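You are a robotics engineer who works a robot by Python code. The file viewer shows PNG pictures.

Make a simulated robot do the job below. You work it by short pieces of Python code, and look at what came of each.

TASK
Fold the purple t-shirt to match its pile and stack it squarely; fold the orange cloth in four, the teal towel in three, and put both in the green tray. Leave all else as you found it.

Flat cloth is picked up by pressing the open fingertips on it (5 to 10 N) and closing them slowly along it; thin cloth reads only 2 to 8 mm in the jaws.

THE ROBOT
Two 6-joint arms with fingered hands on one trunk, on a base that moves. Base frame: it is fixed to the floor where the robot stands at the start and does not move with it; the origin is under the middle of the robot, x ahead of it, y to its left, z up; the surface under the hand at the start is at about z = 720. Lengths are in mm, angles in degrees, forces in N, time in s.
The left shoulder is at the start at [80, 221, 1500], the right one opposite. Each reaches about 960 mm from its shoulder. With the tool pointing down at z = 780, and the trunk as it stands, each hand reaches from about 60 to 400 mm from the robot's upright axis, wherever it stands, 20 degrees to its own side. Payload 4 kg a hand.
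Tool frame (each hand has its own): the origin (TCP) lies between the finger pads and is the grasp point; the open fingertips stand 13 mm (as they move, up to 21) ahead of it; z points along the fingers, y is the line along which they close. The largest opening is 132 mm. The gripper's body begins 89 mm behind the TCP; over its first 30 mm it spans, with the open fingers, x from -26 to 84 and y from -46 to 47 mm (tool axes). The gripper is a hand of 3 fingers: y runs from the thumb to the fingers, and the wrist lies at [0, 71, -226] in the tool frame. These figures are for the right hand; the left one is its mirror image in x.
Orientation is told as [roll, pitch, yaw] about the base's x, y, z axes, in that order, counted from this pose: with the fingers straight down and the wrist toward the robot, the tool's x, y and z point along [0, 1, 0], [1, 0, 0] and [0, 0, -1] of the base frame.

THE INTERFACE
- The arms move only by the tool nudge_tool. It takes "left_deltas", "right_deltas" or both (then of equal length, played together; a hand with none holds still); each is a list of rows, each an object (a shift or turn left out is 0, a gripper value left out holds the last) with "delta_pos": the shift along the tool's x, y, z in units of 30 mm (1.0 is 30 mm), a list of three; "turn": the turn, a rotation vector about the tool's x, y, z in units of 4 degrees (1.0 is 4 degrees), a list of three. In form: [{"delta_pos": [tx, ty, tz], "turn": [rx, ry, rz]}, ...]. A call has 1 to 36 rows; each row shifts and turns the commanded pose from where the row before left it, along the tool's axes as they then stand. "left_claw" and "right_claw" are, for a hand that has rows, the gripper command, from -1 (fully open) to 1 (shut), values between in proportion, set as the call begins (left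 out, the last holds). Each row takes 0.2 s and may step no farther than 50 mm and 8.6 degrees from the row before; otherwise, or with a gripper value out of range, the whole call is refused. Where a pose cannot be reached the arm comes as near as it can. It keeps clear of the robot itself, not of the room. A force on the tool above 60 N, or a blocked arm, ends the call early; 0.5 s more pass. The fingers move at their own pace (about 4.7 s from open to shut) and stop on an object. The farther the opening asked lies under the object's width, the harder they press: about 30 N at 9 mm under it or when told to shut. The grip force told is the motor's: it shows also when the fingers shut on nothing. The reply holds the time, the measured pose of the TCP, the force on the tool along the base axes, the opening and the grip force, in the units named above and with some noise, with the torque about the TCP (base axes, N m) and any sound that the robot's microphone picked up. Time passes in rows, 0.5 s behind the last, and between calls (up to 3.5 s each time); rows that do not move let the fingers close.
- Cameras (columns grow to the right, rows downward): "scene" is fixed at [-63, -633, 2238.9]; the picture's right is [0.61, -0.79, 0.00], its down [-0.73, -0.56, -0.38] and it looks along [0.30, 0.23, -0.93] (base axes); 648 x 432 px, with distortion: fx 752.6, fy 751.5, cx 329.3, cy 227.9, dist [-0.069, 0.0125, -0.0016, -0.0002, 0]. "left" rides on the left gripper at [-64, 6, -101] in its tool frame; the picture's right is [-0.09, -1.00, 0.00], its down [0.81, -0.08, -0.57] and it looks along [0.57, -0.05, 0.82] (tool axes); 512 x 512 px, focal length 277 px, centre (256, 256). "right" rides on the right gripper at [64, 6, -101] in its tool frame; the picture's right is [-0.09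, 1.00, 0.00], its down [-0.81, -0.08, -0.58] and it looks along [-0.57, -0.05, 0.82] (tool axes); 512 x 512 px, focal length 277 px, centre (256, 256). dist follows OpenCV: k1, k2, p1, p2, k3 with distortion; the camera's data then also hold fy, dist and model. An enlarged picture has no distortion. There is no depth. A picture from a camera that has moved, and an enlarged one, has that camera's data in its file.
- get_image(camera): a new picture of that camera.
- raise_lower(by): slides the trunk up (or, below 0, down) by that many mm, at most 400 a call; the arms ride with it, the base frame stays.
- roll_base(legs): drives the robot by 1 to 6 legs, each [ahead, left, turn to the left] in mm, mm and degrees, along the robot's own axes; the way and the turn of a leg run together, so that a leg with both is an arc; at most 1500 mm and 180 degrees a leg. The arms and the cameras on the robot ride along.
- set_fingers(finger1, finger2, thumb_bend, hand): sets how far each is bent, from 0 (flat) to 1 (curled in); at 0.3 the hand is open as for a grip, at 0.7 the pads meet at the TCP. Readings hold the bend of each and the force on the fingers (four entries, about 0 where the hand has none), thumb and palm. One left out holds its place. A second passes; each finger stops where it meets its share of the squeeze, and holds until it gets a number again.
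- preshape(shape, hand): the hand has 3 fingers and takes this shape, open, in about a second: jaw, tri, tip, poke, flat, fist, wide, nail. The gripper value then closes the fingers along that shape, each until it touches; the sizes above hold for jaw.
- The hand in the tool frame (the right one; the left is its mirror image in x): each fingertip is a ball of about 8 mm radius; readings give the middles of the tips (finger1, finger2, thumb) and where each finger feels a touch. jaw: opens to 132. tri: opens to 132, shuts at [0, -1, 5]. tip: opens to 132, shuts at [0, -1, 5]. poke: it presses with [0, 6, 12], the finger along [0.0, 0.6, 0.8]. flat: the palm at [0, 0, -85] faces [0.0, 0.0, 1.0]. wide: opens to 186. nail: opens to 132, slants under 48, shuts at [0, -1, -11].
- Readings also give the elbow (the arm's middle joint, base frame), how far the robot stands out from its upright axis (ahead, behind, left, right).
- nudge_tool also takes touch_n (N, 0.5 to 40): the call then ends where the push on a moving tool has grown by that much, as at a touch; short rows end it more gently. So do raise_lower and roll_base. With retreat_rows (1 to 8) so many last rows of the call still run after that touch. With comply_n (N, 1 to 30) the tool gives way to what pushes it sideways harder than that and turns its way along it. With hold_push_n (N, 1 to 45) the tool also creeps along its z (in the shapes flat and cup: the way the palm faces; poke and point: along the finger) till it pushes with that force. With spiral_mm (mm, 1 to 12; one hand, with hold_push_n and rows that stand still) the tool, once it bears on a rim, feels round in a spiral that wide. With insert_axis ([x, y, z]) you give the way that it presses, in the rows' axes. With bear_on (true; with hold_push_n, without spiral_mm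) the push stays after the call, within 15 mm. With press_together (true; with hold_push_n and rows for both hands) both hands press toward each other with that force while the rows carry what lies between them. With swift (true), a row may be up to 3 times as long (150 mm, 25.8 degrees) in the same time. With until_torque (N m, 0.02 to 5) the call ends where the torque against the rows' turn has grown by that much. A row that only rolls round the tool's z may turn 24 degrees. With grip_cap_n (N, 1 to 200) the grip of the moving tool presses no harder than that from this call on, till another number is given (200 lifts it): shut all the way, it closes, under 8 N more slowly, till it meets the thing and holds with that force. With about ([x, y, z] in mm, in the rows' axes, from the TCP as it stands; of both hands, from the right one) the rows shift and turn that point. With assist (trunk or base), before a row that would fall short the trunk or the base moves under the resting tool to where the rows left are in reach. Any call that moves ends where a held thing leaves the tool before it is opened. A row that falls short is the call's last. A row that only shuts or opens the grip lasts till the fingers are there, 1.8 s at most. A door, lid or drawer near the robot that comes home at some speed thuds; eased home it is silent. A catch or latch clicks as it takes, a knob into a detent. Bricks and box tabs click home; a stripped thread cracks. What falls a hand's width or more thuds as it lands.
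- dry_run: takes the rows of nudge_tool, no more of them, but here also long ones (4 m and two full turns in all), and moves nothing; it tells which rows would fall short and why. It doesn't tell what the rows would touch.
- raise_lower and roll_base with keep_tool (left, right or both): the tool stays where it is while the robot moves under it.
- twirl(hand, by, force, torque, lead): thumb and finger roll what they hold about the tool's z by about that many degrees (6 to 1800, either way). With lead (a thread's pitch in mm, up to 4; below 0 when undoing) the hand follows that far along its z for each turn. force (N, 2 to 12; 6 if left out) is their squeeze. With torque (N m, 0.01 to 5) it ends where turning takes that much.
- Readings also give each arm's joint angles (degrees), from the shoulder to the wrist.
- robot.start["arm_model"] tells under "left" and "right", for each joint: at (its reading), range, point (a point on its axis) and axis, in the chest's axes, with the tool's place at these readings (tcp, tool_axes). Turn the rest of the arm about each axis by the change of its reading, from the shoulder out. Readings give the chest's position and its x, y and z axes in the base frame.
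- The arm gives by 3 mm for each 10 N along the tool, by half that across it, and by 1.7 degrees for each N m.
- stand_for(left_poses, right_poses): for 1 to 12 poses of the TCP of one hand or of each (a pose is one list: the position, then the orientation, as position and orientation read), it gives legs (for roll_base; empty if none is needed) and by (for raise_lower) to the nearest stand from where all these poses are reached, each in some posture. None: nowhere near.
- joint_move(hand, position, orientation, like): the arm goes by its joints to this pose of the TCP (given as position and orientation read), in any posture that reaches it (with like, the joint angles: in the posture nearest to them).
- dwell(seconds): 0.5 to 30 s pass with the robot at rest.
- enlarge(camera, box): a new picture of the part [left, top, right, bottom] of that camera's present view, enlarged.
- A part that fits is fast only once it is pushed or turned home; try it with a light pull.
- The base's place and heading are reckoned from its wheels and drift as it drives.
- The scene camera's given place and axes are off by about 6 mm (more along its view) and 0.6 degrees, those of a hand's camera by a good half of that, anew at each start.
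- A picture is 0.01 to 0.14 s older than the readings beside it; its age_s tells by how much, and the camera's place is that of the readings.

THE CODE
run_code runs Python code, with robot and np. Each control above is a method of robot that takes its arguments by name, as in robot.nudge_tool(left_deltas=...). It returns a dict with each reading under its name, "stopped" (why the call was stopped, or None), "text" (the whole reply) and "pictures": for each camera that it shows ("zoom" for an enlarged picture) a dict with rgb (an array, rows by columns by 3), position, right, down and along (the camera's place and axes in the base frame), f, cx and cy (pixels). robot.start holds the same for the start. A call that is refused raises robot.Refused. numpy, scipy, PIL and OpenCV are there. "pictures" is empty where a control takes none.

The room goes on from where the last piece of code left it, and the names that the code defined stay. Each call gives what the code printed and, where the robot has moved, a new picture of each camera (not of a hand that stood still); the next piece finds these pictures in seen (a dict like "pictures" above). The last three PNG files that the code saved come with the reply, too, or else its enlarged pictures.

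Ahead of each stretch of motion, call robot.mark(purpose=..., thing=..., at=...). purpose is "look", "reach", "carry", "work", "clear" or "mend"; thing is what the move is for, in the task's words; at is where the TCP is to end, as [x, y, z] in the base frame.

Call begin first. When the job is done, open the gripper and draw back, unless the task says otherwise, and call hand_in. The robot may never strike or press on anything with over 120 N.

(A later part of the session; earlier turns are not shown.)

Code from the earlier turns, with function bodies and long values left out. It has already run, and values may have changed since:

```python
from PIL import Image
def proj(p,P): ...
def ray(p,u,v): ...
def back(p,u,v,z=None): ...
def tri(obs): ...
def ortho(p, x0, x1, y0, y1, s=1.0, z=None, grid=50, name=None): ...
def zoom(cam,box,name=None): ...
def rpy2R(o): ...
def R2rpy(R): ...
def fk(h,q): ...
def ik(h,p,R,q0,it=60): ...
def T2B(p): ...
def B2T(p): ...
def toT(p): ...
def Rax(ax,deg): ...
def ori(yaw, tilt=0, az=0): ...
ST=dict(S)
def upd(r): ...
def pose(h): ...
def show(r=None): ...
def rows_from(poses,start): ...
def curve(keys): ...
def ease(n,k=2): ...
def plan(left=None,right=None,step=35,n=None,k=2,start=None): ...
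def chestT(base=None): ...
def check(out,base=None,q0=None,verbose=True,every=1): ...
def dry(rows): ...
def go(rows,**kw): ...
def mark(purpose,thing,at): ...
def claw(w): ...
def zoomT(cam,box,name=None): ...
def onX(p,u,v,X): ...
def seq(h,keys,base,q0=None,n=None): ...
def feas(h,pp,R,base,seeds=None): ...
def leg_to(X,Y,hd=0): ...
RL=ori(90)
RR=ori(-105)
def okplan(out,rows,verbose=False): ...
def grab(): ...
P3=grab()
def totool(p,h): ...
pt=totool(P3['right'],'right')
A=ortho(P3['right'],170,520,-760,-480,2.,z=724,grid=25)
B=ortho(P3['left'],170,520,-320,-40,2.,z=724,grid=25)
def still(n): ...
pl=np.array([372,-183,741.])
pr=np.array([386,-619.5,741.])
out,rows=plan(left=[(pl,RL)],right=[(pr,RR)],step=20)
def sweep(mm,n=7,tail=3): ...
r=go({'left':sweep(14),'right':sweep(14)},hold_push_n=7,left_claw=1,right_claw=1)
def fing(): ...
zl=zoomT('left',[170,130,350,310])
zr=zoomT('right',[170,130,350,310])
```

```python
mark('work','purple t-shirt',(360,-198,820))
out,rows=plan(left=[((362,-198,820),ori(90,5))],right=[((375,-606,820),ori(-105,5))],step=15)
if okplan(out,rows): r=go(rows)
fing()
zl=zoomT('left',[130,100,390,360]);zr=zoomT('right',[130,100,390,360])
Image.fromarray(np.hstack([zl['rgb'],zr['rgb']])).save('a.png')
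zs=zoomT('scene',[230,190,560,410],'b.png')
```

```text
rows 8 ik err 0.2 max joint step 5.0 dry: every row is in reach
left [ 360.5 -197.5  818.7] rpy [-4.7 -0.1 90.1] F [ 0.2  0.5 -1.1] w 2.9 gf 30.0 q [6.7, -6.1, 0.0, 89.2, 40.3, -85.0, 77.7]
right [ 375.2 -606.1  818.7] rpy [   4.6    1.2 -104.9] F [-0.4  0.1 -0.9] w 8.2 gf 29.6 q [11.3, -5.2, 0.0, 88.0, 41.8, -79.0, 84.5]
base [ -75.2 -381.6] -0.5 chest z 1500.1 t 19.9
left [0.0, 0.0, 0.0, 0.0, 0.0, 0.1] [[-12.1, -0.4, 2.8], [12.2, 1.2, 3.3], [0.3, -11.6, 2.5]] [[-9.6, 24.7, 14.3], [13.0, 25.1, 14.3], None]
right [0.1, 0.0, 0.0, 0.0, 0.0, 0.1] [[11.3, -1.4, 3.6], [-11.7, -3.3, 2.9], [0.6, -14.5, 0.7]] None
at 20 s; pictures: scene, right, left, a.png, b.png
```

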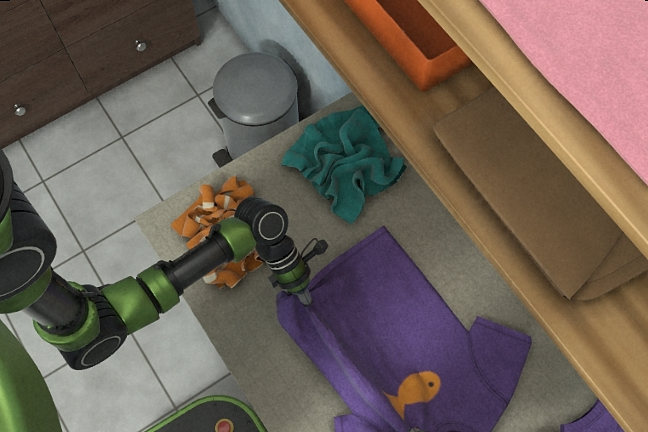

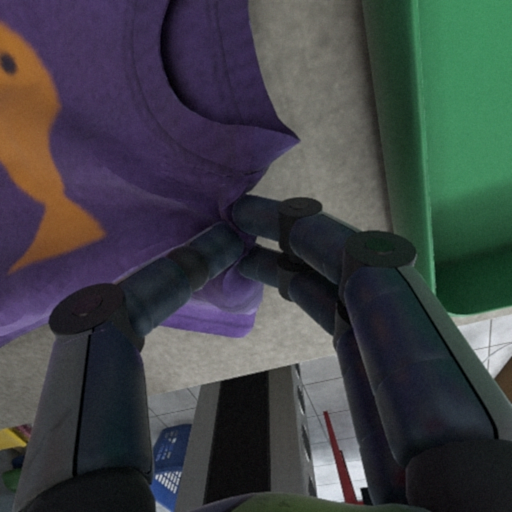

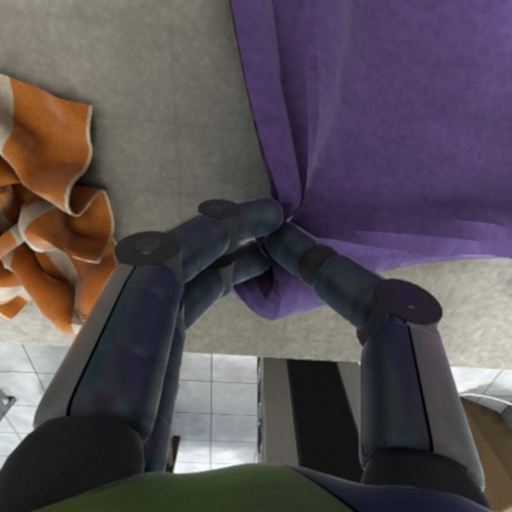

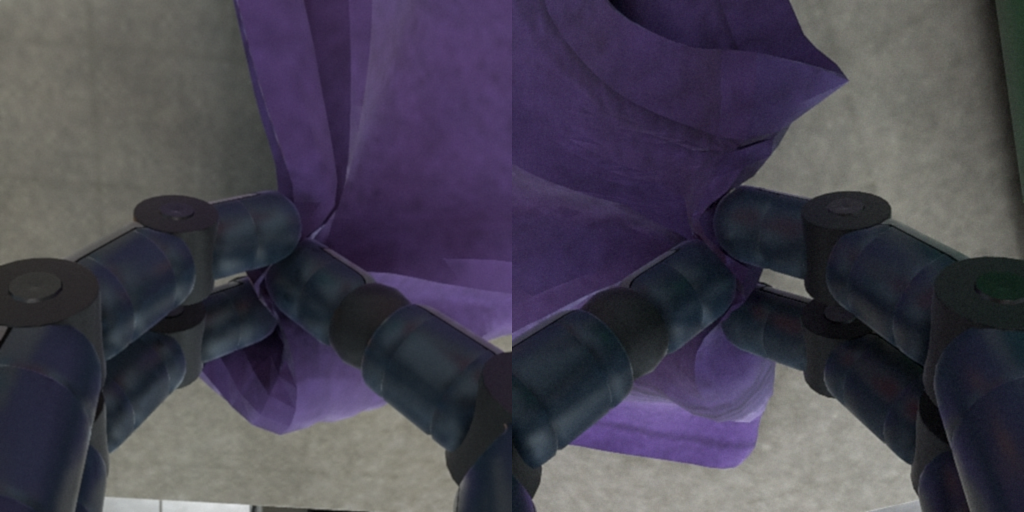

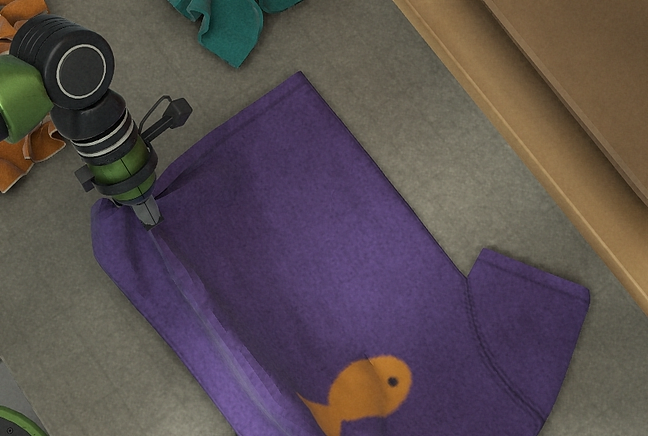

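```python
def both(path,Yl,Yr,yl=90,yr=-105,dXr=0):
    return dict(left=[((X,Yl,z),ori(yl,t)) for X,z,t in path],right=[((X+dXr,Yr,z),ori(yr,t)) for X,z,t in path])
mark('work','purple t-shirt',(280,-198,1030))
out,rows=plan(**both([(330,920,12),(280,1030,25)],-198,-607,dXr=5),step=22)
if okplan(out,rows,True): r=go(rows)
zs=zoomT('scene',[170,190,500,430],'b.png')
```

```text
l 0 [ 359. -198.  825.] q [  7.  -6.  91.  40. -85.  78.] e 0.0 elb [   4. -163. 1123.] wr [ 338. -127. 1050.]
l 3 [ 344. -198.  878.] q [  7. -12. 104.  41. -89.  81.] e 0.0 elb [ -32. -167. 1125.] wr [ 309. -127. 1101.]
l 6 [ 324. -198.  937.] q [  8. -18. 118.  41. -92.  82.] e 0.0 elb [ -71. -173. 1132.] wr [ 270. -127. 1155.]
l 9 [ 299. -198.  993.] q [ 10. -25. 131.  43. -93.  81.] e 0.0 elb [-115. -182. 1144.] wr [ 220. -127. 1204.]
l 12 [ 280. -198. 1030.] q [ 12. -30. 140.  44. -93.  79.] e 0.1 elb [-144. -192. 1157.] wr [ 185. -127. 1234.]
r 0 [ 373. -606.  825.] q [ 12.  -6.  89.  42. -80.  85.] e 0.0 elb [   6. -604. 1124.] wr [ 334. -674. 1048.]
r 3 [ 353. -607.  877.] q [ 13. -12. 103.  42. -84.  86.] e 0.0 elb [ -34. -594. 1126.] wr [ 300. -675. 1097.]
r 6 [ 329. -607.  935.] q [ 15. -18. 117.  44. -87.  87.] e 0.0 elb [ -74. -581. 1133.] wr [ 257. -675. 1150.]
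r 9 [ 303. -607.  992.] q [ 19. -25. 130.  47. -89.  84.] e 0.0 elb [-114. -561. 1145.] wr [ 207. -675. 1197.]
r 12 [ 285. -607. 1030.] q [ 23. -30. 138.  49. -91.  81.] e 0.1 elb [-137. -543. 1156.] wr [ 173. -675. 1227.]
rows 13 ik err 0.2 max joint step 5.3 dry: right hand would fall short: row 9, 10, 11, 12, 13 (row 9: the arm would meet the robot's body; short by 7.0 mm and 1.0 degrees; no clear posture reaches the last pose from here; it does with the base 0.0 mm ahead and 100.0 to the left; it does with the tool turned by [-14.0, -3.0, -6.0] degrees about the base axes; with assist the robot looks for a place from which the rows are in reach)
at 20 s; pictures: scene, b.png
```

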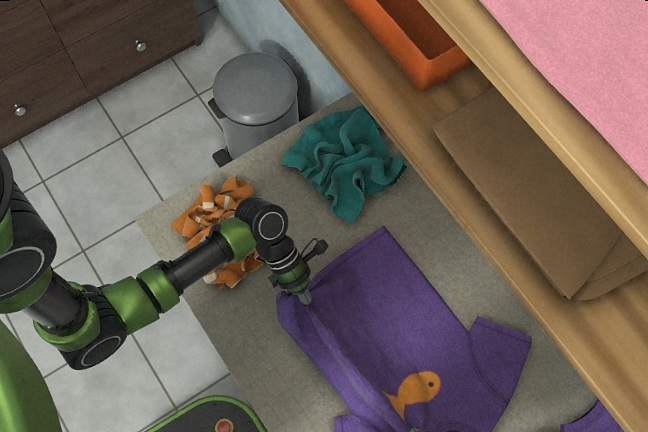

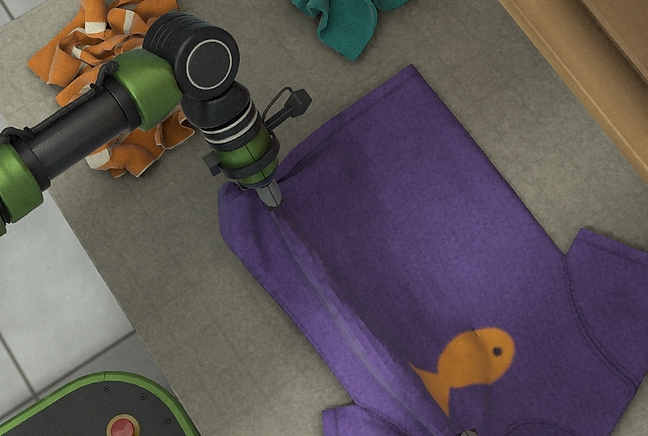

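```python
def both(path,Yl,Yr,yl=90,yr=-105,dXr=0,az=0):
    return dict(left=[((X,Yl,z),ori(yl,t,az)) for X,z,t in path],right=[((X+dXr,Yr,z),ori(yr,t,-az)) for X,z,t in path])
out,rows=plan(**both([(325,920,16),(265,1030,30)],-198,-607,yr=-100,dXr=5,az=35),step=22)
if okplan(out,rows,True): r=go(rows)
zs=zoomT('scene',[170,190,500,430],'b.png')
```

```text
l 0 [ 359. -198.  826.] q [  6.  -7.  91.  40. -85.  79.] e 0.1 elb [   3. -163. 1123.] wr [ 338. -130. 1051.]
l 3 [ 341. -198.  879.] q [  3. -13. 106.  35. -86.  84.] e 0.0 elb [ -41. -164. 1126.] wr [ 303. -149. 1107.]
l 6 [ 317. -198.  938.] q [ -1. -20. 121.  29. -87.  88.] e 0.0 elb [ -85. -159. 1135.] wr [ 258. -169. 1165.]
l 9 [ 288. -198.  994.] q [ -6. -27. 135.  23. -86.  92.] e 0.0 elb [-130. -146. 1150.] wr [ 206. -185. 1215.]
l 12 [ 265. -198. 1030.] q [-11. -33. 143.  18. -84.  95.] e 0.1 elb [-159. -127. 1164.] wr [ 168. -195. 1246.]
r 0 [ 373. -606.  825.] q [ 11.  -6.  90.  41. -79.  85.] e 0.1 elb [   5. -604. 1124.] wr [ 334. -672. 1049.]
r 3 [ 350. -607.  878.] q [  9. -13. 105.  37. -82.  87.] e 0.0 elb [ -41. -596. 1127.] wr [ 297. -654. 1104.]
r 6 [ 322. -607.  936.] q [  7. -20. 121.  32. -84.  88.] e 0.0 elb [ -89. -591. 1136.] wr [ 251. -636. 1160.]
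r 9 [ 292. -607.  993.] q [  4. -28. 134.  28. -83.  89.] e 0.0 elb [-140. -591. 1153.] wr [ 198. -620. 1210.]
r 12 [ 270. -607. 1030.] q [  2. -34. 142.  25. -80.  90.] e 0.1 elb [-174. -597. 1169.] wr [ 162. -610. 1240.]
rows 13 ik err 0.1 max joint step 6.0 dry: every row is in reach
left [ 264.3 -197.6 1029.7] rpy [-25.3 -16.6  93.4] F [ 1.1  0.5 -2.4] w 2.7 gf 29.7 q [-10.4, -33.3, 0.0, 143.0, 19.1, -83.6, 94.2]
right [ 268.9 -607.3 1029.5] rpy [  27.6  -11.9 -103.1] F [-1.2 -0.9 -0.4] w 8.1 gf 30.3 q [1.7, -34.7, 0.0, 142.7, 24.8, -80.0, 90.1]
base [ -75.2 -381.6] -0.5 chest z 1500.1 t 23.9
at 24 s; pictures: scene, right, left, b.png
```

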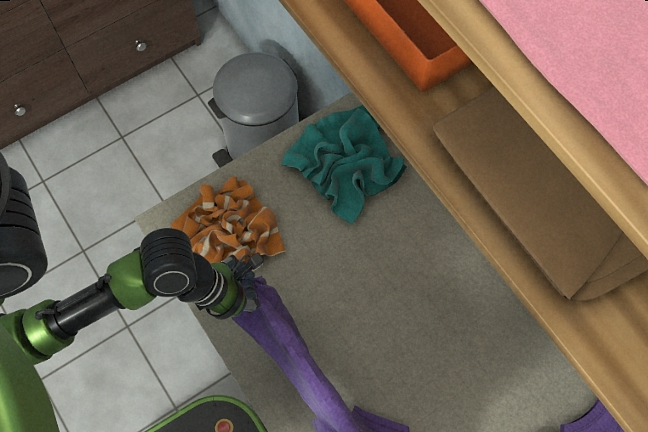

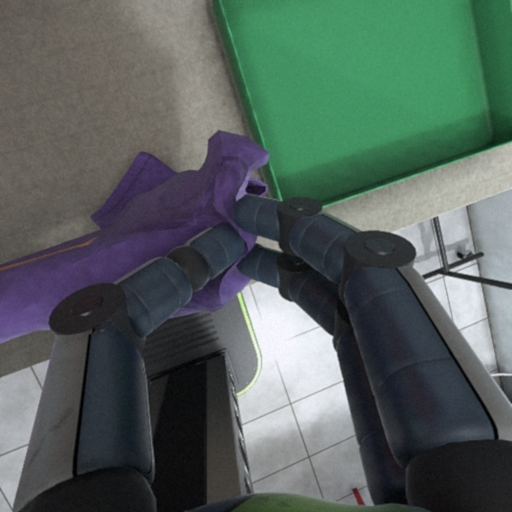

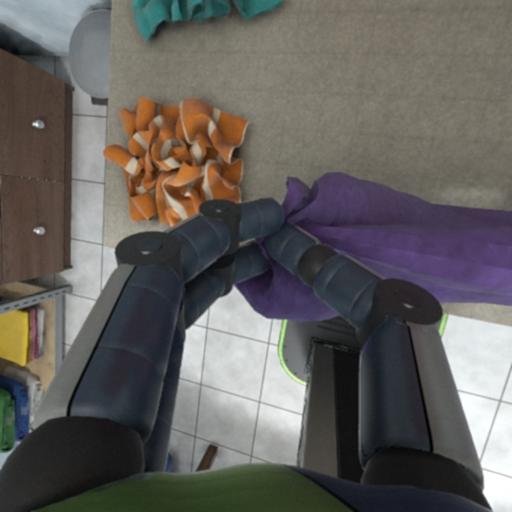

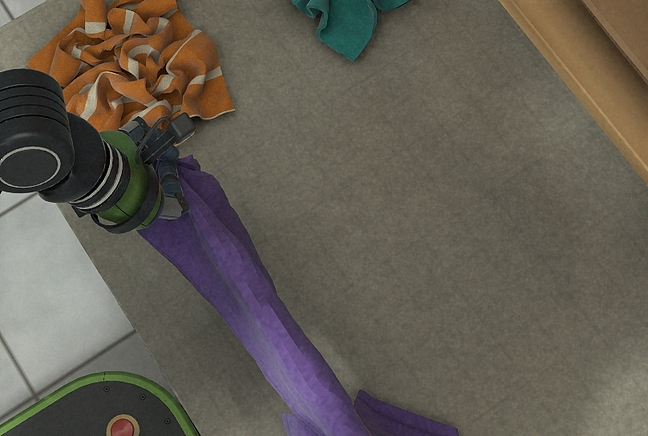

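```python
mark('work','purple t-shirt',(265,-198,1113))
r=upd(robot.raise_lower(by=84));show(r)
zs=zoomT('scene',[170,230,470,432],'b.png')
```

```text
left [ 264.8 -198.1 1112.4] rpy [-25.3 -16.6  93.4] F [ 0.1  1.9 -1.9] w 2.7 gf 30.1 q [-10.5, -33.2, 0.0, 142.6, 19.0, -83.3, 94.3]
right [ 268.7 -607.2 1112.1] rpy [  27.6  -11.9 -103.1] F [-1.4 -0.7 -0.4] w 8.1 gf 30.1 q [1.6, -34.7, 0.0, 142.3, 24.8, -79.7, 90.0]
base [ -75.2 -381.6] -0.5 chest z 1584.8 t 25.6
at 26 s; pictures: scene, right, left, b.png
```

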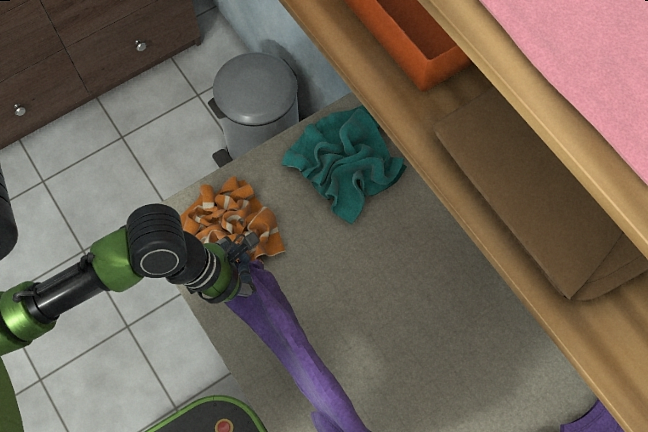

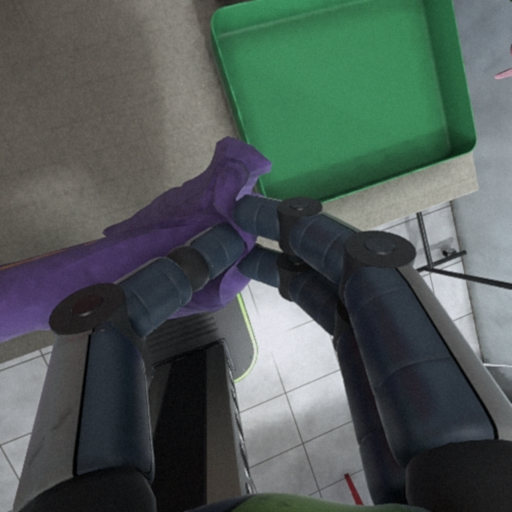

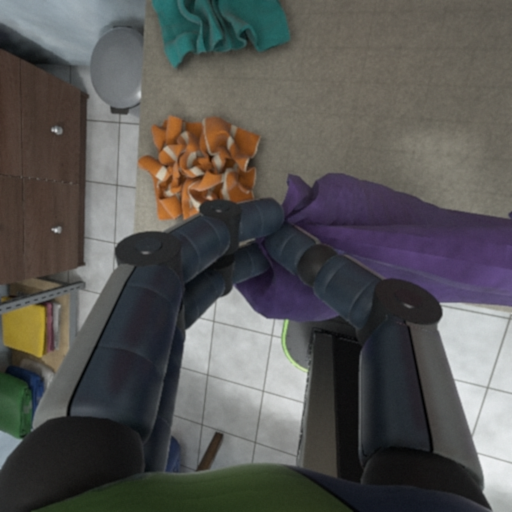

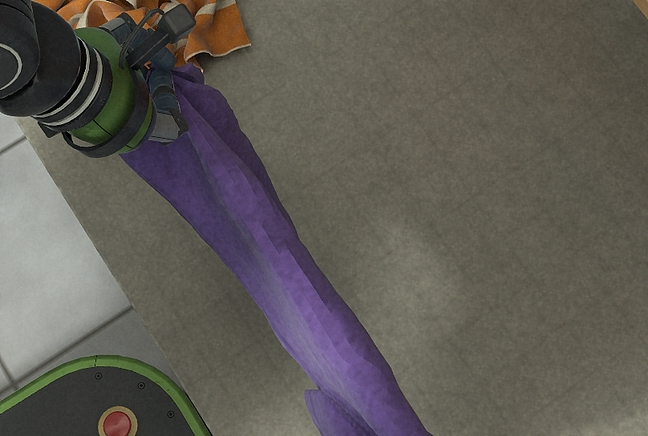

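```python
mark('work','purple t-shirt',(510,-188,890))
out,rows=plan(**both([(315,1085,28),(420,980,25),(505,895,25)],-189,-599,yr=-100,dXr=0,az=15),step=22)
if okplan(out,rows,False): r=go(rows)
zs=zoomT('scene',[220,190,520,432],'b.png')
```

```text
rows 17 ik err 0.1 max joint step 6.1 dry: every row is in reach
left [ 506.8 -186.6  897.1] rpy [-24.6  -6.4  91.7] F [ 0.4  1.2 -2. ] w 2.7 gf 30.2 q [3.5, 5.3, 0.0, 73.3, 39.6, -63.1, 64.8]
right [ 506.3 -600.1  896.3] rpy [  25.1   -2.  -100.5] F [-1.7 -0.3 -0.5] w 8.1 gf 30.0 q [5.3, 4.7, 0.0, 73.0, 43.6, -58.7, 67.9]
base [ -75.2 -381.6] -0.5 chest z 1584.6 t 30.4
at 31 s; pictures: scene, right, left, b.png
```

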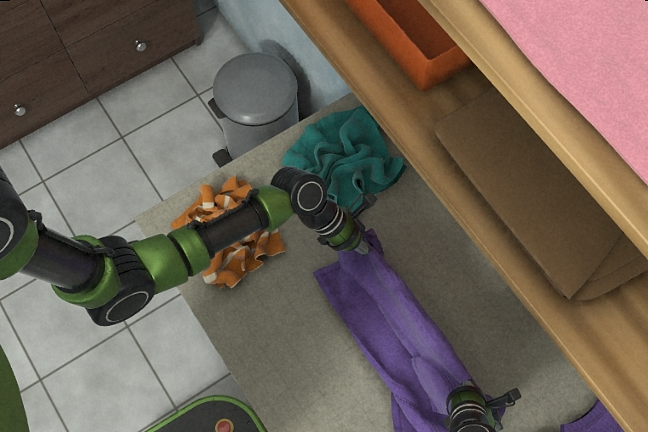

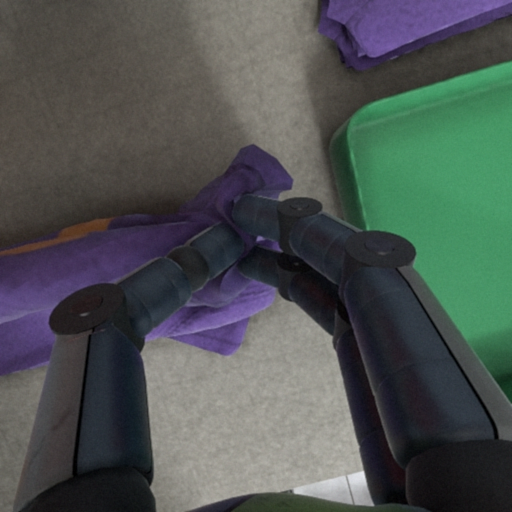

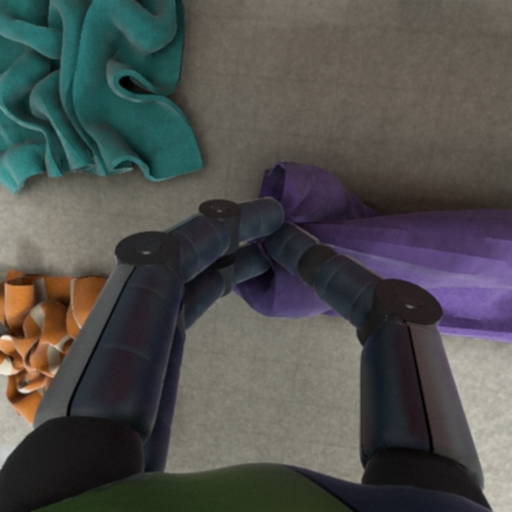

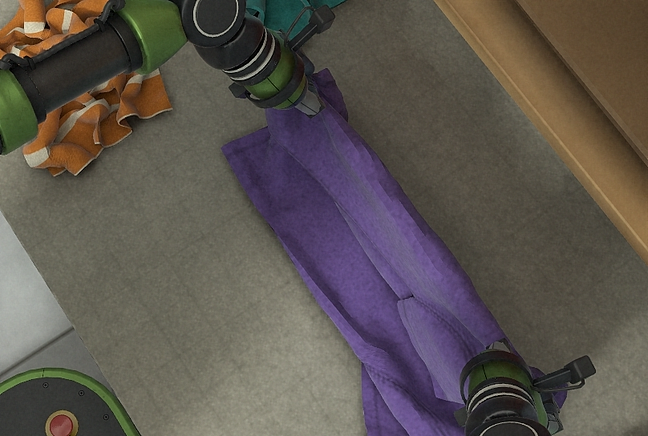

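```python
P=grab();print(back(P['scene'],314,272,724).round(0), back(P['right'],230,356,724).round(0))
mark('work','purple t-shirt',(680,-188,760))
r=upd(robot.raise_lower(by=-260,keep_tool='both'));show(r)
out,rows=plan(**both([(590,845,28),(650,795,32),(682,765,35)],-187,-600,yr=-100,dXr=0,az=5),step=18)
if okplan(out,rows,True): r=go(rows)
zs=zoomT('scene',[280,190,580,432],'b.png')
```

```text
[ 405. -167.  724.] [ 369. -531.  724.]
left [ 506.2 -186.5  898.3] rpy [-24.6  -6.4  91.7] F [ 0.6  1.3 -2.1] w 2.7 gf 29.9 q [3.6, 8.1, 0.0, 114.3, 35.1, -98.6, 91.2]
right [ 505.7 -599.6  897.7] rpy [  25.1   -2.  -100.5] F [-1.3 -0.6 -0.5] w 8.1 gf 29.8 q [5.3, 6.9, 0.0, 114.8, 36.1, -93.1, 96.6]
base [ -75.2 -381.6] -0.5 chest z 1325.9 t 34.8
l 0 [ 511. -187.  896.] q [  3.   9. 113.  35. -98.  91.] e 0.1 elb [ 104. -157.  961.] wr [ 415. -141. 1107.]
l 3 [ 550. -187.  872.] q [  4.  12. 103.  37. -92.  86.] e 0.0 elb [ 125. -155.  967.] wr [ 449. -134. 1079.]
l 6 [ 592. -187.  843.] q [  5.  16.  92.  40. -85.  80.] e 0.0 elb [ 149. -151.  976.] wr [ 486. -126. 1045.]
l 9 [ 632. -187.  811.] q [  4.  20.  80.  41. -77.  73.] e 0.0 elb [ 173. -150.  987.] wr [ 516. -126. 1008.]
l 12 [ 670. -187.  777.] q [  4.  25.  65.  43. -67.  65.] e 0.0 elb [ 202. -149. 1002.] wr [ 544. -127.  968.]
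l 14 [ 682. -187.  765.] q [  4.  27.  60.  45. -64.  61.] e 0.1 elb [ 213. -149. 1009.] wr [ 552. -128.  953.]
r 0 [ 511. -600.  895.] q [  6.   8. 113.  37. -92.  96.] e 0.1 elb [  92. -613.  960.] wr [ 404. -646. 1101.]
r 3 [ 550. -600.  872.] q [  6.  11. 104.  39. -86.  91.] e 0.0 elb [ 114. -616.  966.] wr [ 438. -653. 1074.]
r 6 [ 592. -600.  843.] q [  6.  15.  92.  42. -80.  85.] e 0.0 elb [ 139. -620.  974.] wr [ 475. -660. 1039.]
r 9 [ 632. -600.  811.] q [  6.  19.  80.  43. -71.  78.] e 0.0 elb [ 164. -621.  985.] wr [ 505. -660. 1002.]
r 12 [ 670. -600.  777.] q [  5.  24.  65.  47. -62.  69.] e 0.0 elb [ 193. -623. 1000.] wr [ 533. -659.  961.]
r 14 [ 682. -600.  765.] q [  5.  26.  60.  49. -59.  65.] e 0.1 elb [ 205. -624. 1007.] wr [ 542. -658.  946.]
rows 15 ik err 0.1 max joint step 5.1 dry: every row is in reach
left [ 681.5 -187.5  763.6] rpy [-34.6  -3.   90.8] F [-0.7  1.5 -2.5] w 2.7 gf 29.7 q [4.2, 26.4, 0.0, 61.2, 44.4, -64.3, 61.8]
right [ 681.8 -601.1  763.6] rpy [ 34.9   2.7 -99.1] F [-1.9 -0.2 -0.7] w 7.9 gf 30.4 q [5.3, 25.6, 0.0, 61.2, 48.6, -59.3, 65.5]
base [ -75.2 -381.6] -0.5 chest z 1326.0 t 38.4
at 39 s; pictures: scene, right, left, b.png
```

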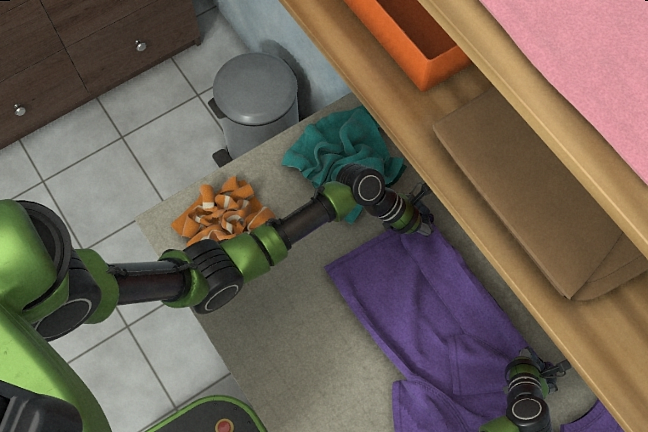

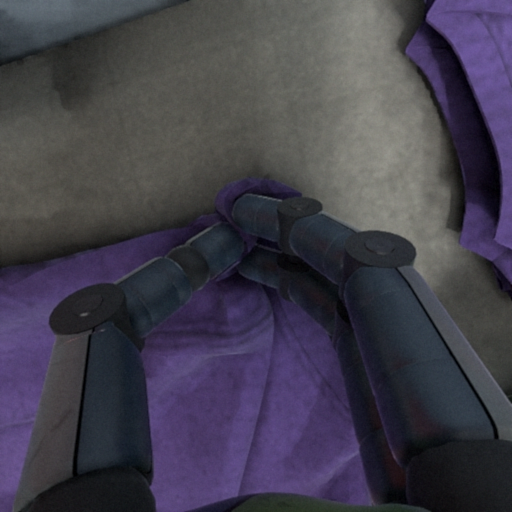

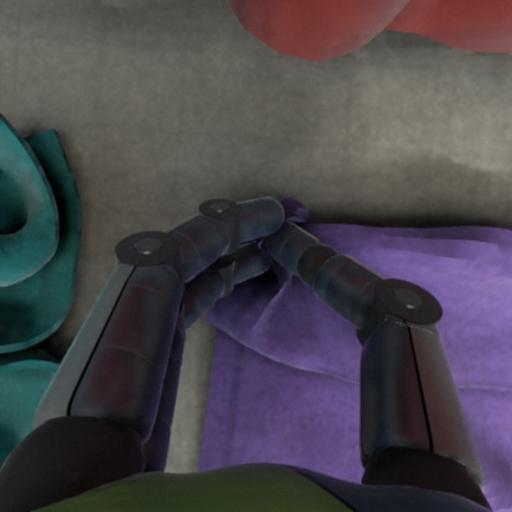

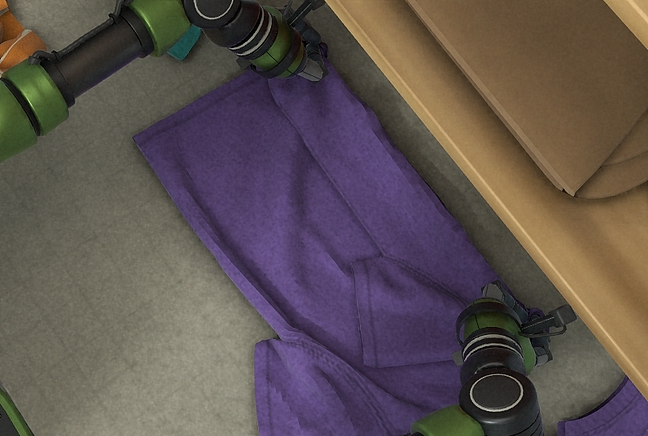

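```python
mark('work','purple t-shirt',(685,-181,742))
out,rows=plan(left=[((686,-181,742),ori(90,28))],right=[((686,-606,742),ori(-100,28))],step=10)
if okplan(out,rows): r=go(rows)
mark('clear','purple t-shirt',(640,-170,830))
r=go({'left':sweep(-12,5,1),'right':sweep(-12,5,1)},left_claw=claw(36),right_claw=claw(36))
out,rows=plan(left=[((672,-168,775),ori(90,27)),((600,-165,850),ori(90,15))],right=[((672,-615,775),ori(-100,27)),((600,-610,860),ori(-100,15))],step=25)
if okplan(out,rows): r=go(rows)
```

```text
rows 6 ik err 0.2 max joint step 3.6 dry: every row is in reach
left [ 686.1 -181.3  742.3] rpy [-28.2   0.2  90.2] F [-0.4  0.1 -1.8] w 2.7 gf 29.5 q [5.8, 33.1, 0.0, 48.1, 47.6, -66.2, 60.1]
right [ 686.3 -605.8  742.6] rpy [ 27.7   4.8 -99.1] F [-1.5  0.4 -0.5] w 7.9 gf 29.9 q [6.6, 32.3, 0.0, 48.6, 51.1, -61.6, 65.0]
base [ -75.2 -381.6] -0.5 chest z 1326.0 t 40.1
left [ 686.4 -168.9  742.1] rpy [-28.2   0.1  90.2] F [-0.7  2.1 -2.7] w 37.6 gf 0.0 q [7.0, 33.6, 0.0, 47.4, 47.8, -66.8, 59.0]
right [ 684.8 -617.4  741.8] rpy [ 27.7   4.7 -99.1] F [-1.7  0.6  0.5] w 36.8 gf 0.0 q [7.8, 32.4, 0.0, 48.3, 51.3, -62.4, 64.0]
base [ -75.2 -381.6] -0.5 chest z 1326.0 t 41.9
rows 8 ik err 0.1 max joint step 6.9 dry: every row is in reach
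left [ 599.9 -164.9  850.1] rpy [-15.    0.   89.9] F [ 0.4  0.8 -1.7] w 37.6 gf 0.0 q [7.9, 25.5, 0.0, 81.9, 41.9, -96.5, 86.0]
right [ 599.9 -610.7  859.5] rpy [ 14.8   2.5 -99.4] F [-0.9 -0.1 -0.6] w 37.0 gf 0.1 q [7.7, 24.6, 0.0, 84.4, 42.1, -91.8, 94.1]
base [ -75.2 -381.6] -0.5 chest z 1326.0 t 44.3
at 44 s; pictures: scene, right, left
```

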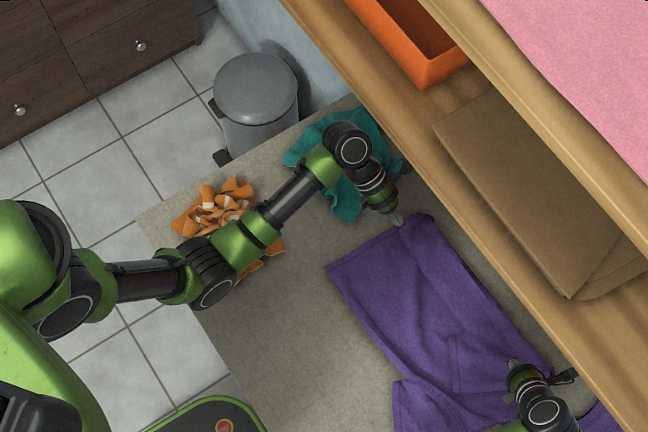

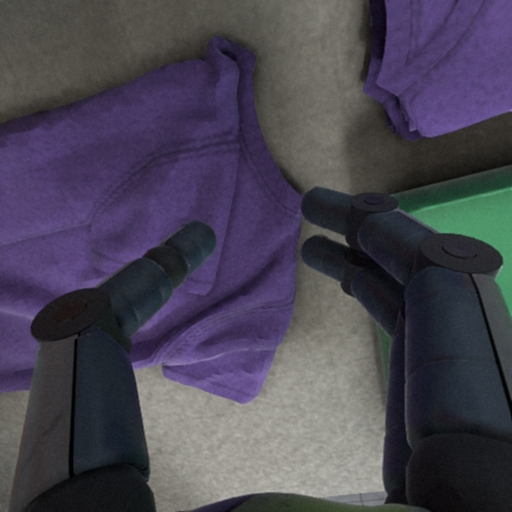

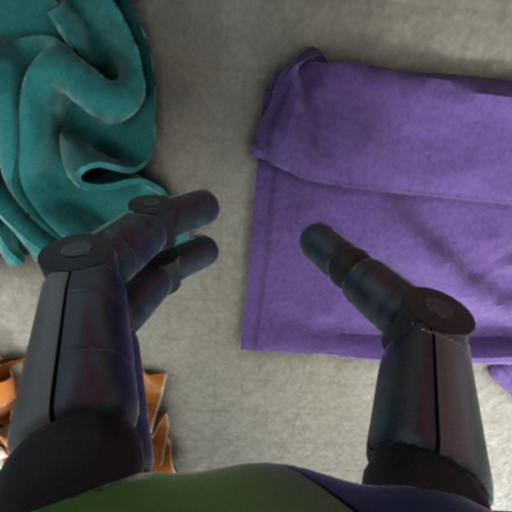

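```python
P=grab()
def enh(im,g=1.0,gain=1.6):
    return np.clip((im.astype(float)/255*gain)**g*255,0,255).astype(np.uint8)
def sharp(cam,box): return zoomT(cam,box)
zs=zoomT('scene',[310,195,570,432])
A=ortho(zs,300,780,-720,-100,1.8,z=726,grid=50);Image.fromarray(enh(A)).save('a.png')
A=ortho(P['left'],330,760,-420,-100,1.8,z=726,grid=50);B=ortho(P['right'],330,760,-720,-380,1.8,z=726,grid=50)
Image.fromarray(enh(np.hstack([A,B]))).save('b.png')
zl=zoomT('left',[220,30,380,190]);zr=zoomT('right',[160,20,330,190]);zr2=zoomT('right',[130,240,310,420])
Image.fromarray(enh(np.hstack([zl['rgb'],zr['rgb'],zr2['rgb']]))).save('c.png')
```

```text
at 44 s; pictures: a.png, b.png, c.png
```

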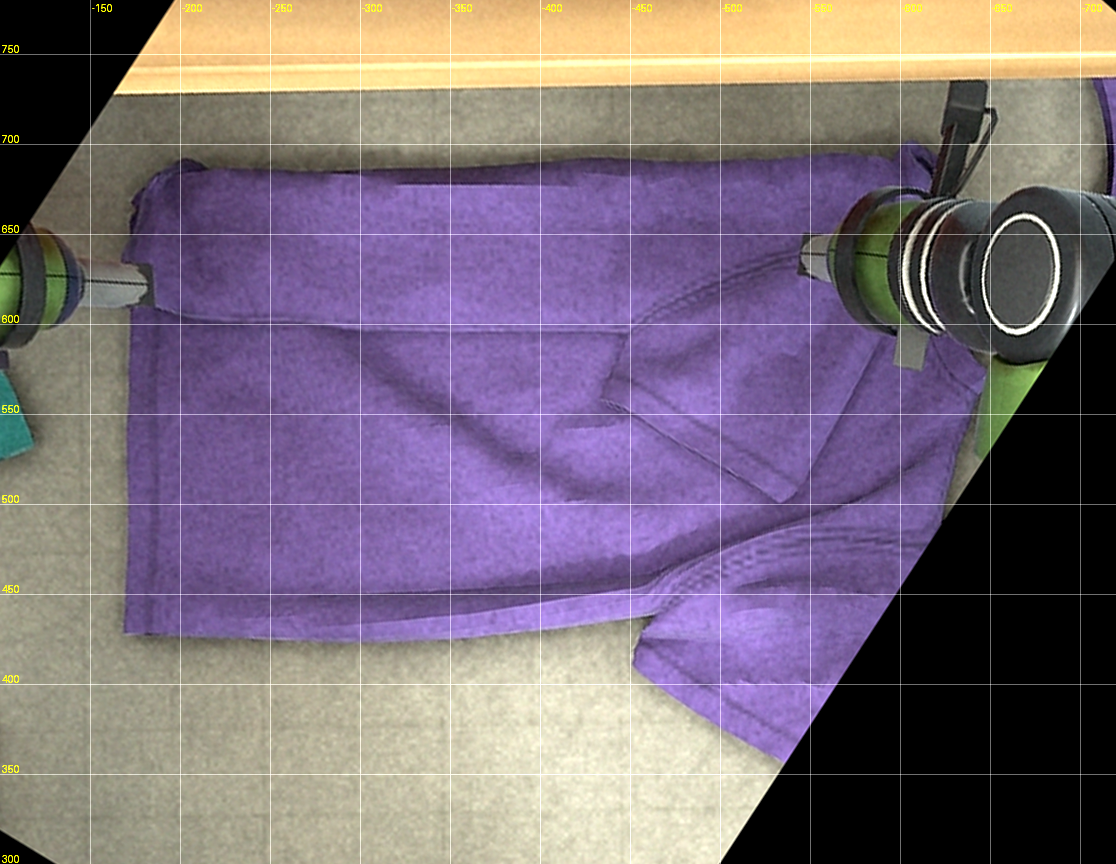

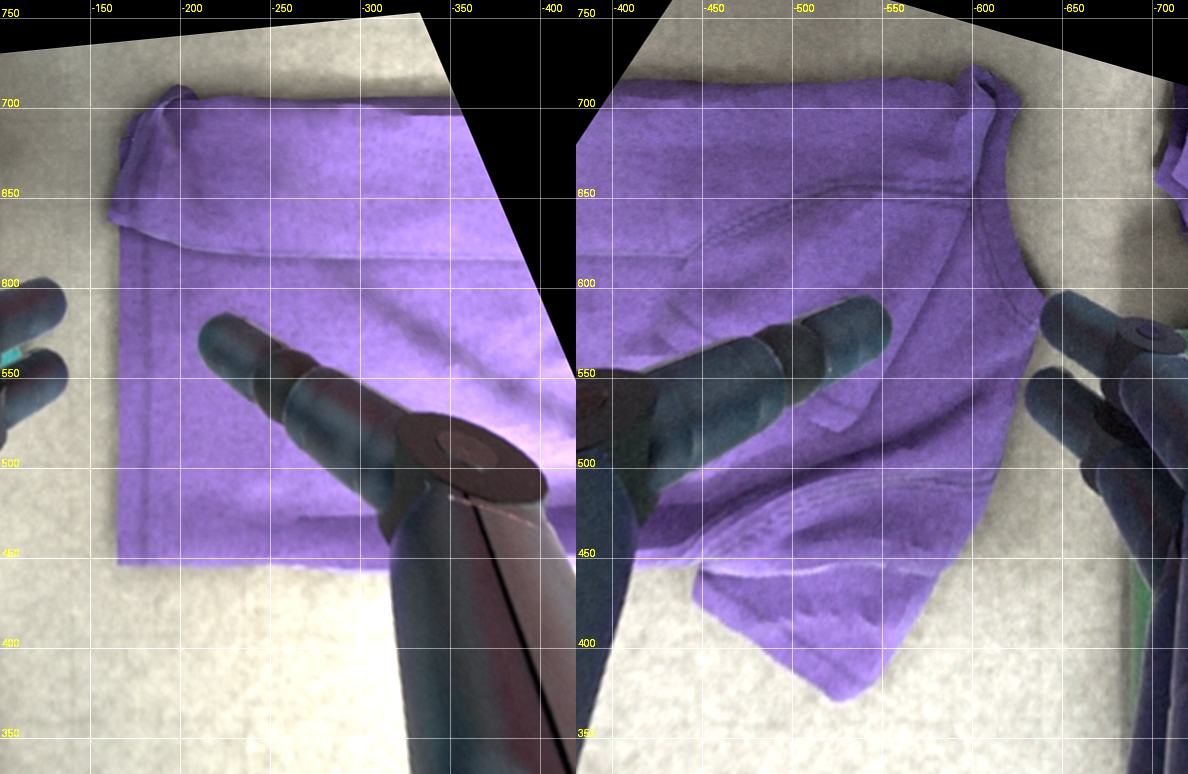

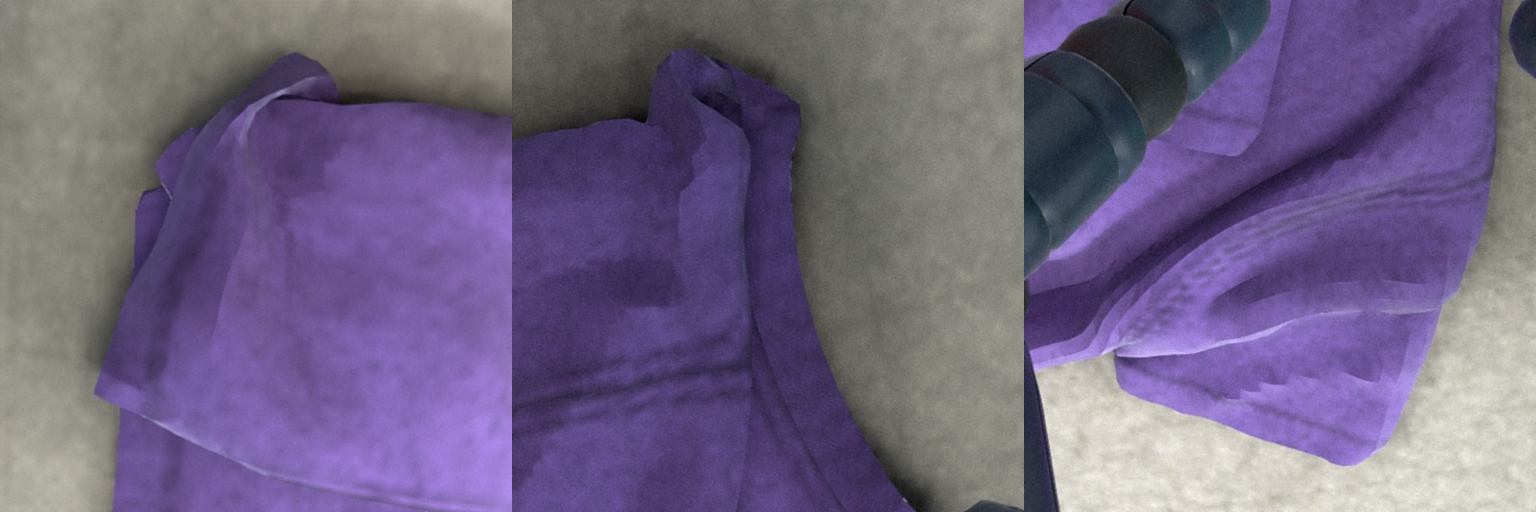

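```python
def rollX(R,deg): return Rax('x',deg)@R
def tipsT(h,p=None,R=None,w=None):
    if p is None: p,R=pose(h)
    t=np.array(ST[h+'_fingertips'],float)
    if w is not None: t=np.array([[12,w/2+7.5,5],[-12,w/2+7.5,5],[0,-w/2-9.5,4.2]])
    return t@R.T+p
RL=rollX(ori(90,27),3.0);RR=rollX(ori(-90,27),-3.0)
pl=np.array([636,-275,750.]);pr=np.array([640,-495,750.])
print(tipsT('left',pl,RL,100).round(1),tipsT('right',pr,RR,100).round(1))
out,rows=plan(left=[(pl+[-8,15,35],RL),(pl,RL)],right=[(pr+[-8,-15,35],RR),(pr,RR)],step=16)
if okplan(out,rows):
    mark('reach','purple t-shirt',pl)
    r=go(rows,left_claw=claw(100),right_claw=claw(100))
    r=go({'left':still(7),'right':still(7)},hold_push_n=2)
    print(tipsT('left').round(1),tipsT('right').round(1),ST['left_ft_torque'],ST['right_ft_torque'])
```

```text
[[ 627.6 -217.1  743.1]
 [ 649.  -217.6  754. ]
 [ 637.9 -334.2  743.1]] [[ 653.  -552.4  754. ]
 [ 631.6 -552.9  743.1]
 [ 641.9 -435.8  743.1]]
rows 13 ik err 0.3 max joint step 3.5 dry: every row is in reach
left [ 636.  -275.2  749.9] rpy [-26.9  -3.2  90. ] F [-0.4  1.7 -2.3] w 99.5 gf 0.0 q [-5.2, 23.1, 0.0, 66.6, 38.4, -65.8, 76.4]
right [ 639.  -495.   750.6] rpy [ 26.5  -2.9 -90. ] F [-1.4 -0.7 -0.6] w 100.8 gf 0.0 q [-5.9, 24.5, 0.0, 64.6, 38.8, -65.8, 76.0]
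base [ -75.2 -381.6] -0.5 chest z 1326.0 t 47.4
left [ 638.9 -274.8  742.7] rpy [-26.9  -3.2  89.9] F [ 0.1  0.8 -1.8] w 99.5 gf 0.1 q [-5.2, 23.8, 0.0, 64.3, 38.9, -64.6, 75.2]
right [ 641.5 -495.3  747.1] rpy [ 26.5  -2.9 -90. ] F [-1.8 -0.4 -0.5] w 100.8 gf 0.1 q [-5.8, 25.1, 0.0, 63.1, 39.1, -65.1, 75.3]
base [ -75.2 -381.6] -0.5 chest z 1326.0 t 49.2
[[ 651.5 -218.7  747.3]
 [ 630.7 -216.   735.6]
 [ 640.7 -333.7  735.3]] [[ 654.2 -553.3  750.7]
 [ 633.6 -553.6  739.8]
 [ 643.1 -436.4  741. ]] [-0.23, -0.09, -0.07] [-0.06, -0.29, -0.02]
at 49 s; pictures: scene, right, left
```

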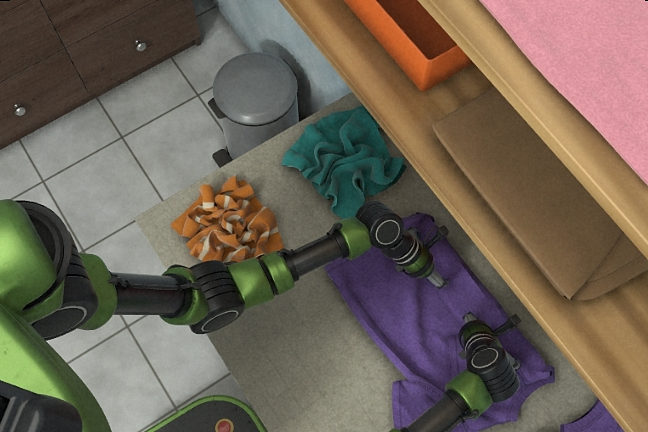

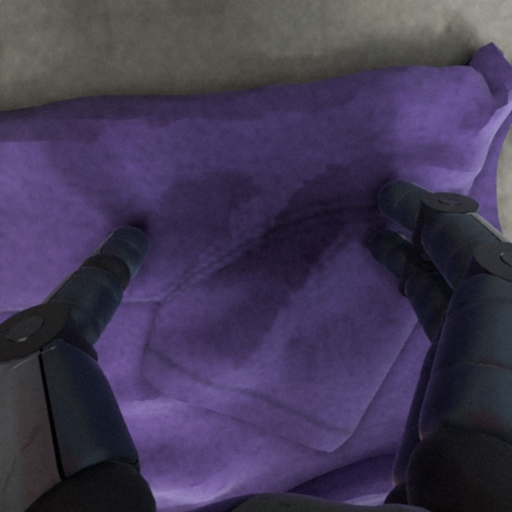

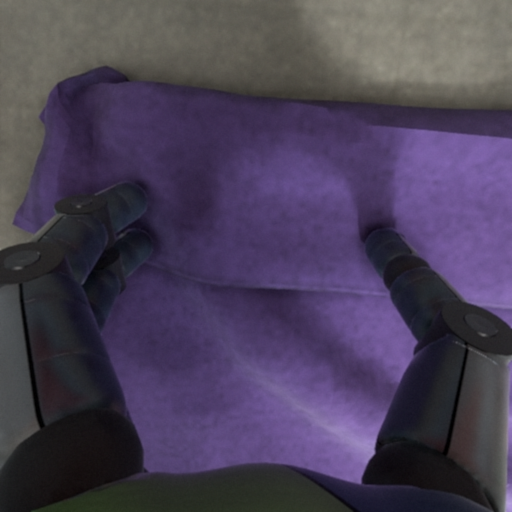

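```python
def snap(name='a.png',box=[310,195,570,432],reg=(300,780,-720,-100),s=1.8,z=726,gain=1.6):
    zs=zoomT('scene',box);A=ortho(zs,*reg,s,z=z,grid=50);Image.fromarray(enh(A,gain=gain)).save(name);return zs
pl=pose('left')[0];pr=pose('right')[0]
out,rows=plan(left=[((pl[0],pl[1],741),RL),((pl[0]+14,pl[1],741),RL)],right=[((pr[0],pr[1],741),RR),((pr[0]+24,pr[1],741),RR)],step=6)
mark('work','purple t-shirt',pr+[24,0,-6])
r=go(rows)
zs=snap()
```

```text
left [ 653.  -275.2  741.1] rpy [-27.3  -2.9  90. ] F [-0.9  2.1 -1.7] w 99.5 gf 0.1 q [-5.0, 26.5, 0.0, 59.8, 39.9, -63.0, 73.4]
right [ 665.7 -495.3  740.5] rpy [ 27.3  -2.9 -90.1] F [-2.3 -0.9 -0.4] w 101.7 gf 0.1 q [-5.6, 29.9, 0.0, 54.1, 40.8, -61.4, 71.6]
base [ -75.2 -381.6] -0.5 chest z 1326.0 t 51.3
at 51 s; pictures: scene, right, left, a.png
```

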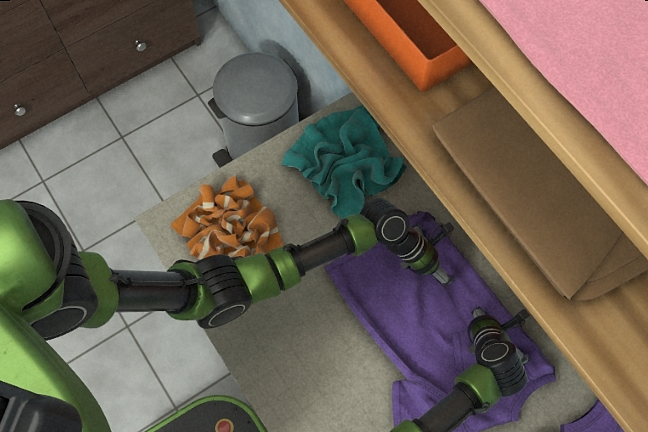

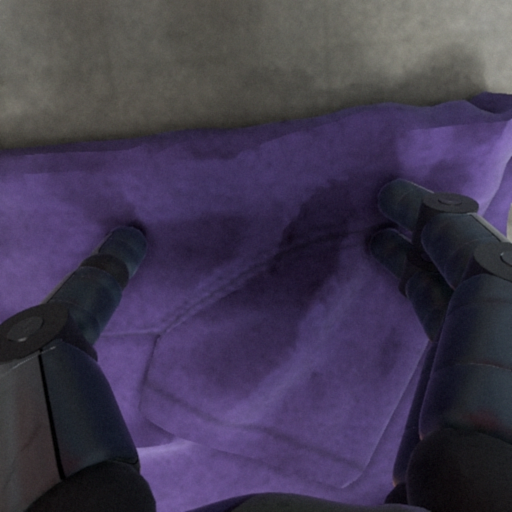

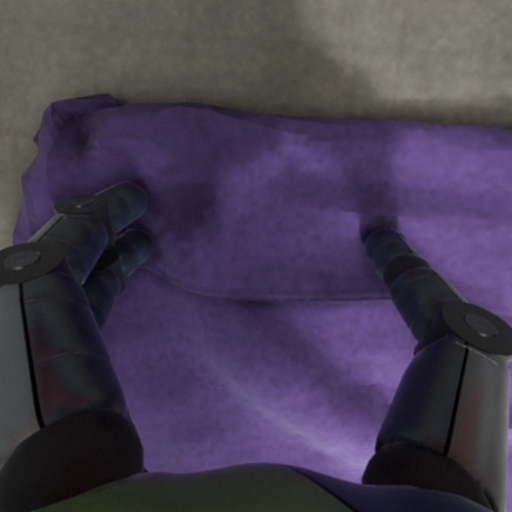

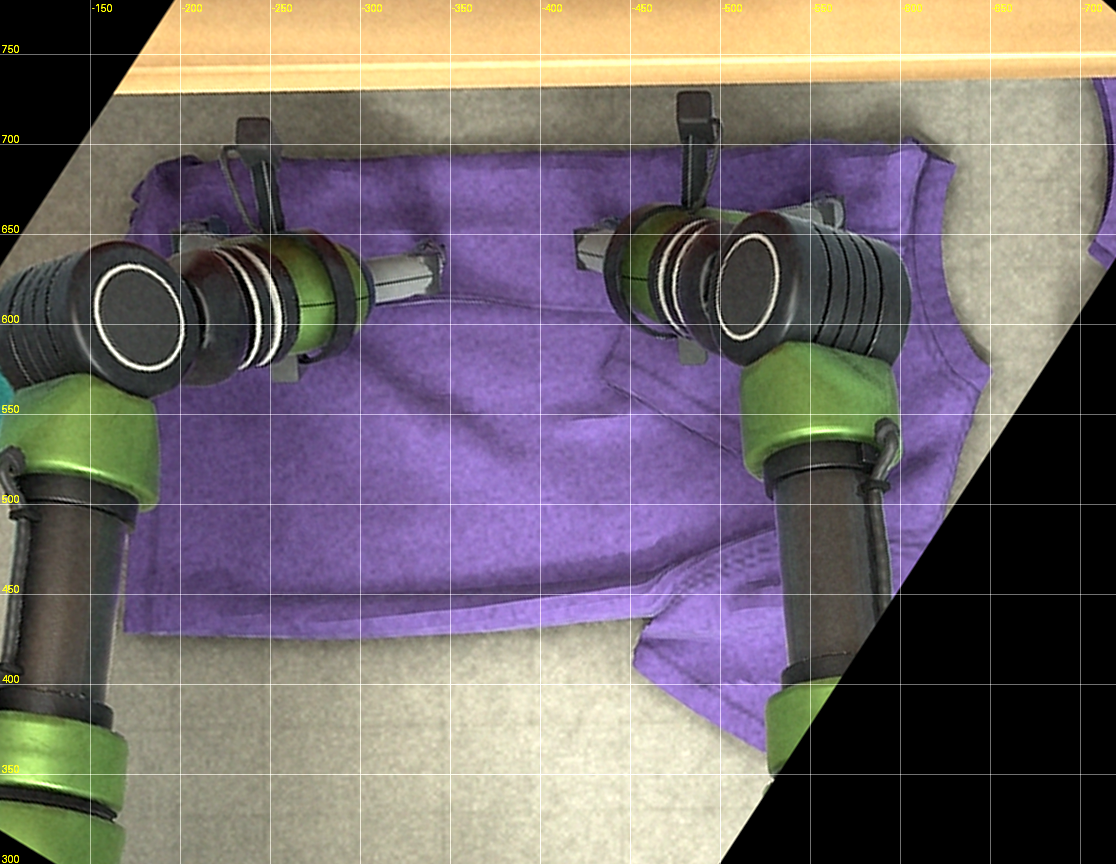

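```python
pl=pose('left')[0];pr=pose('right')[0]
RR2=rollX(ori(-90,32),-3.2)
out,rows=plan(left=[((pl[0]+2,pl[1],740),RL),((pl[0]+18,pl[1],740),RL)],right=[((pr[0]+1,pr[1],738.3),RR),((pr[0]+34,pr[1],738.5),RR2)],step=6)
mark('work','purple t-shirt',pr+[34,0,-2])
if okplan(out,rows): r=go(rows)
zs=snap()
```

```text
rows 8 ik err 0.2 max joint step 2.4 dry: every row is in reach
left [ 671.3 -275.   739.8] rpy [-26.7  -2.8  89.9] F [-1.1  1.3 -1.1] w 98.8 gf 0.1 q [-4.7, 30.9, 0.0, 52.4, 41.0, -61.4, 71.4]
right [ 698.6 -495.1  739. ] rpy [ 31.8  -3.4 -89.8] F [-3.9 -0.9  2.4] w 100.3 gf 0.1 q [-5.5, 34.9, 0.0, 43.8, 44.1, -54.5, 63.5]
base [ -75.2 -381.6] -0.5 chest z 1326.0 t 53.5
at 54 s; pictures: scene, right, left, a.png
```

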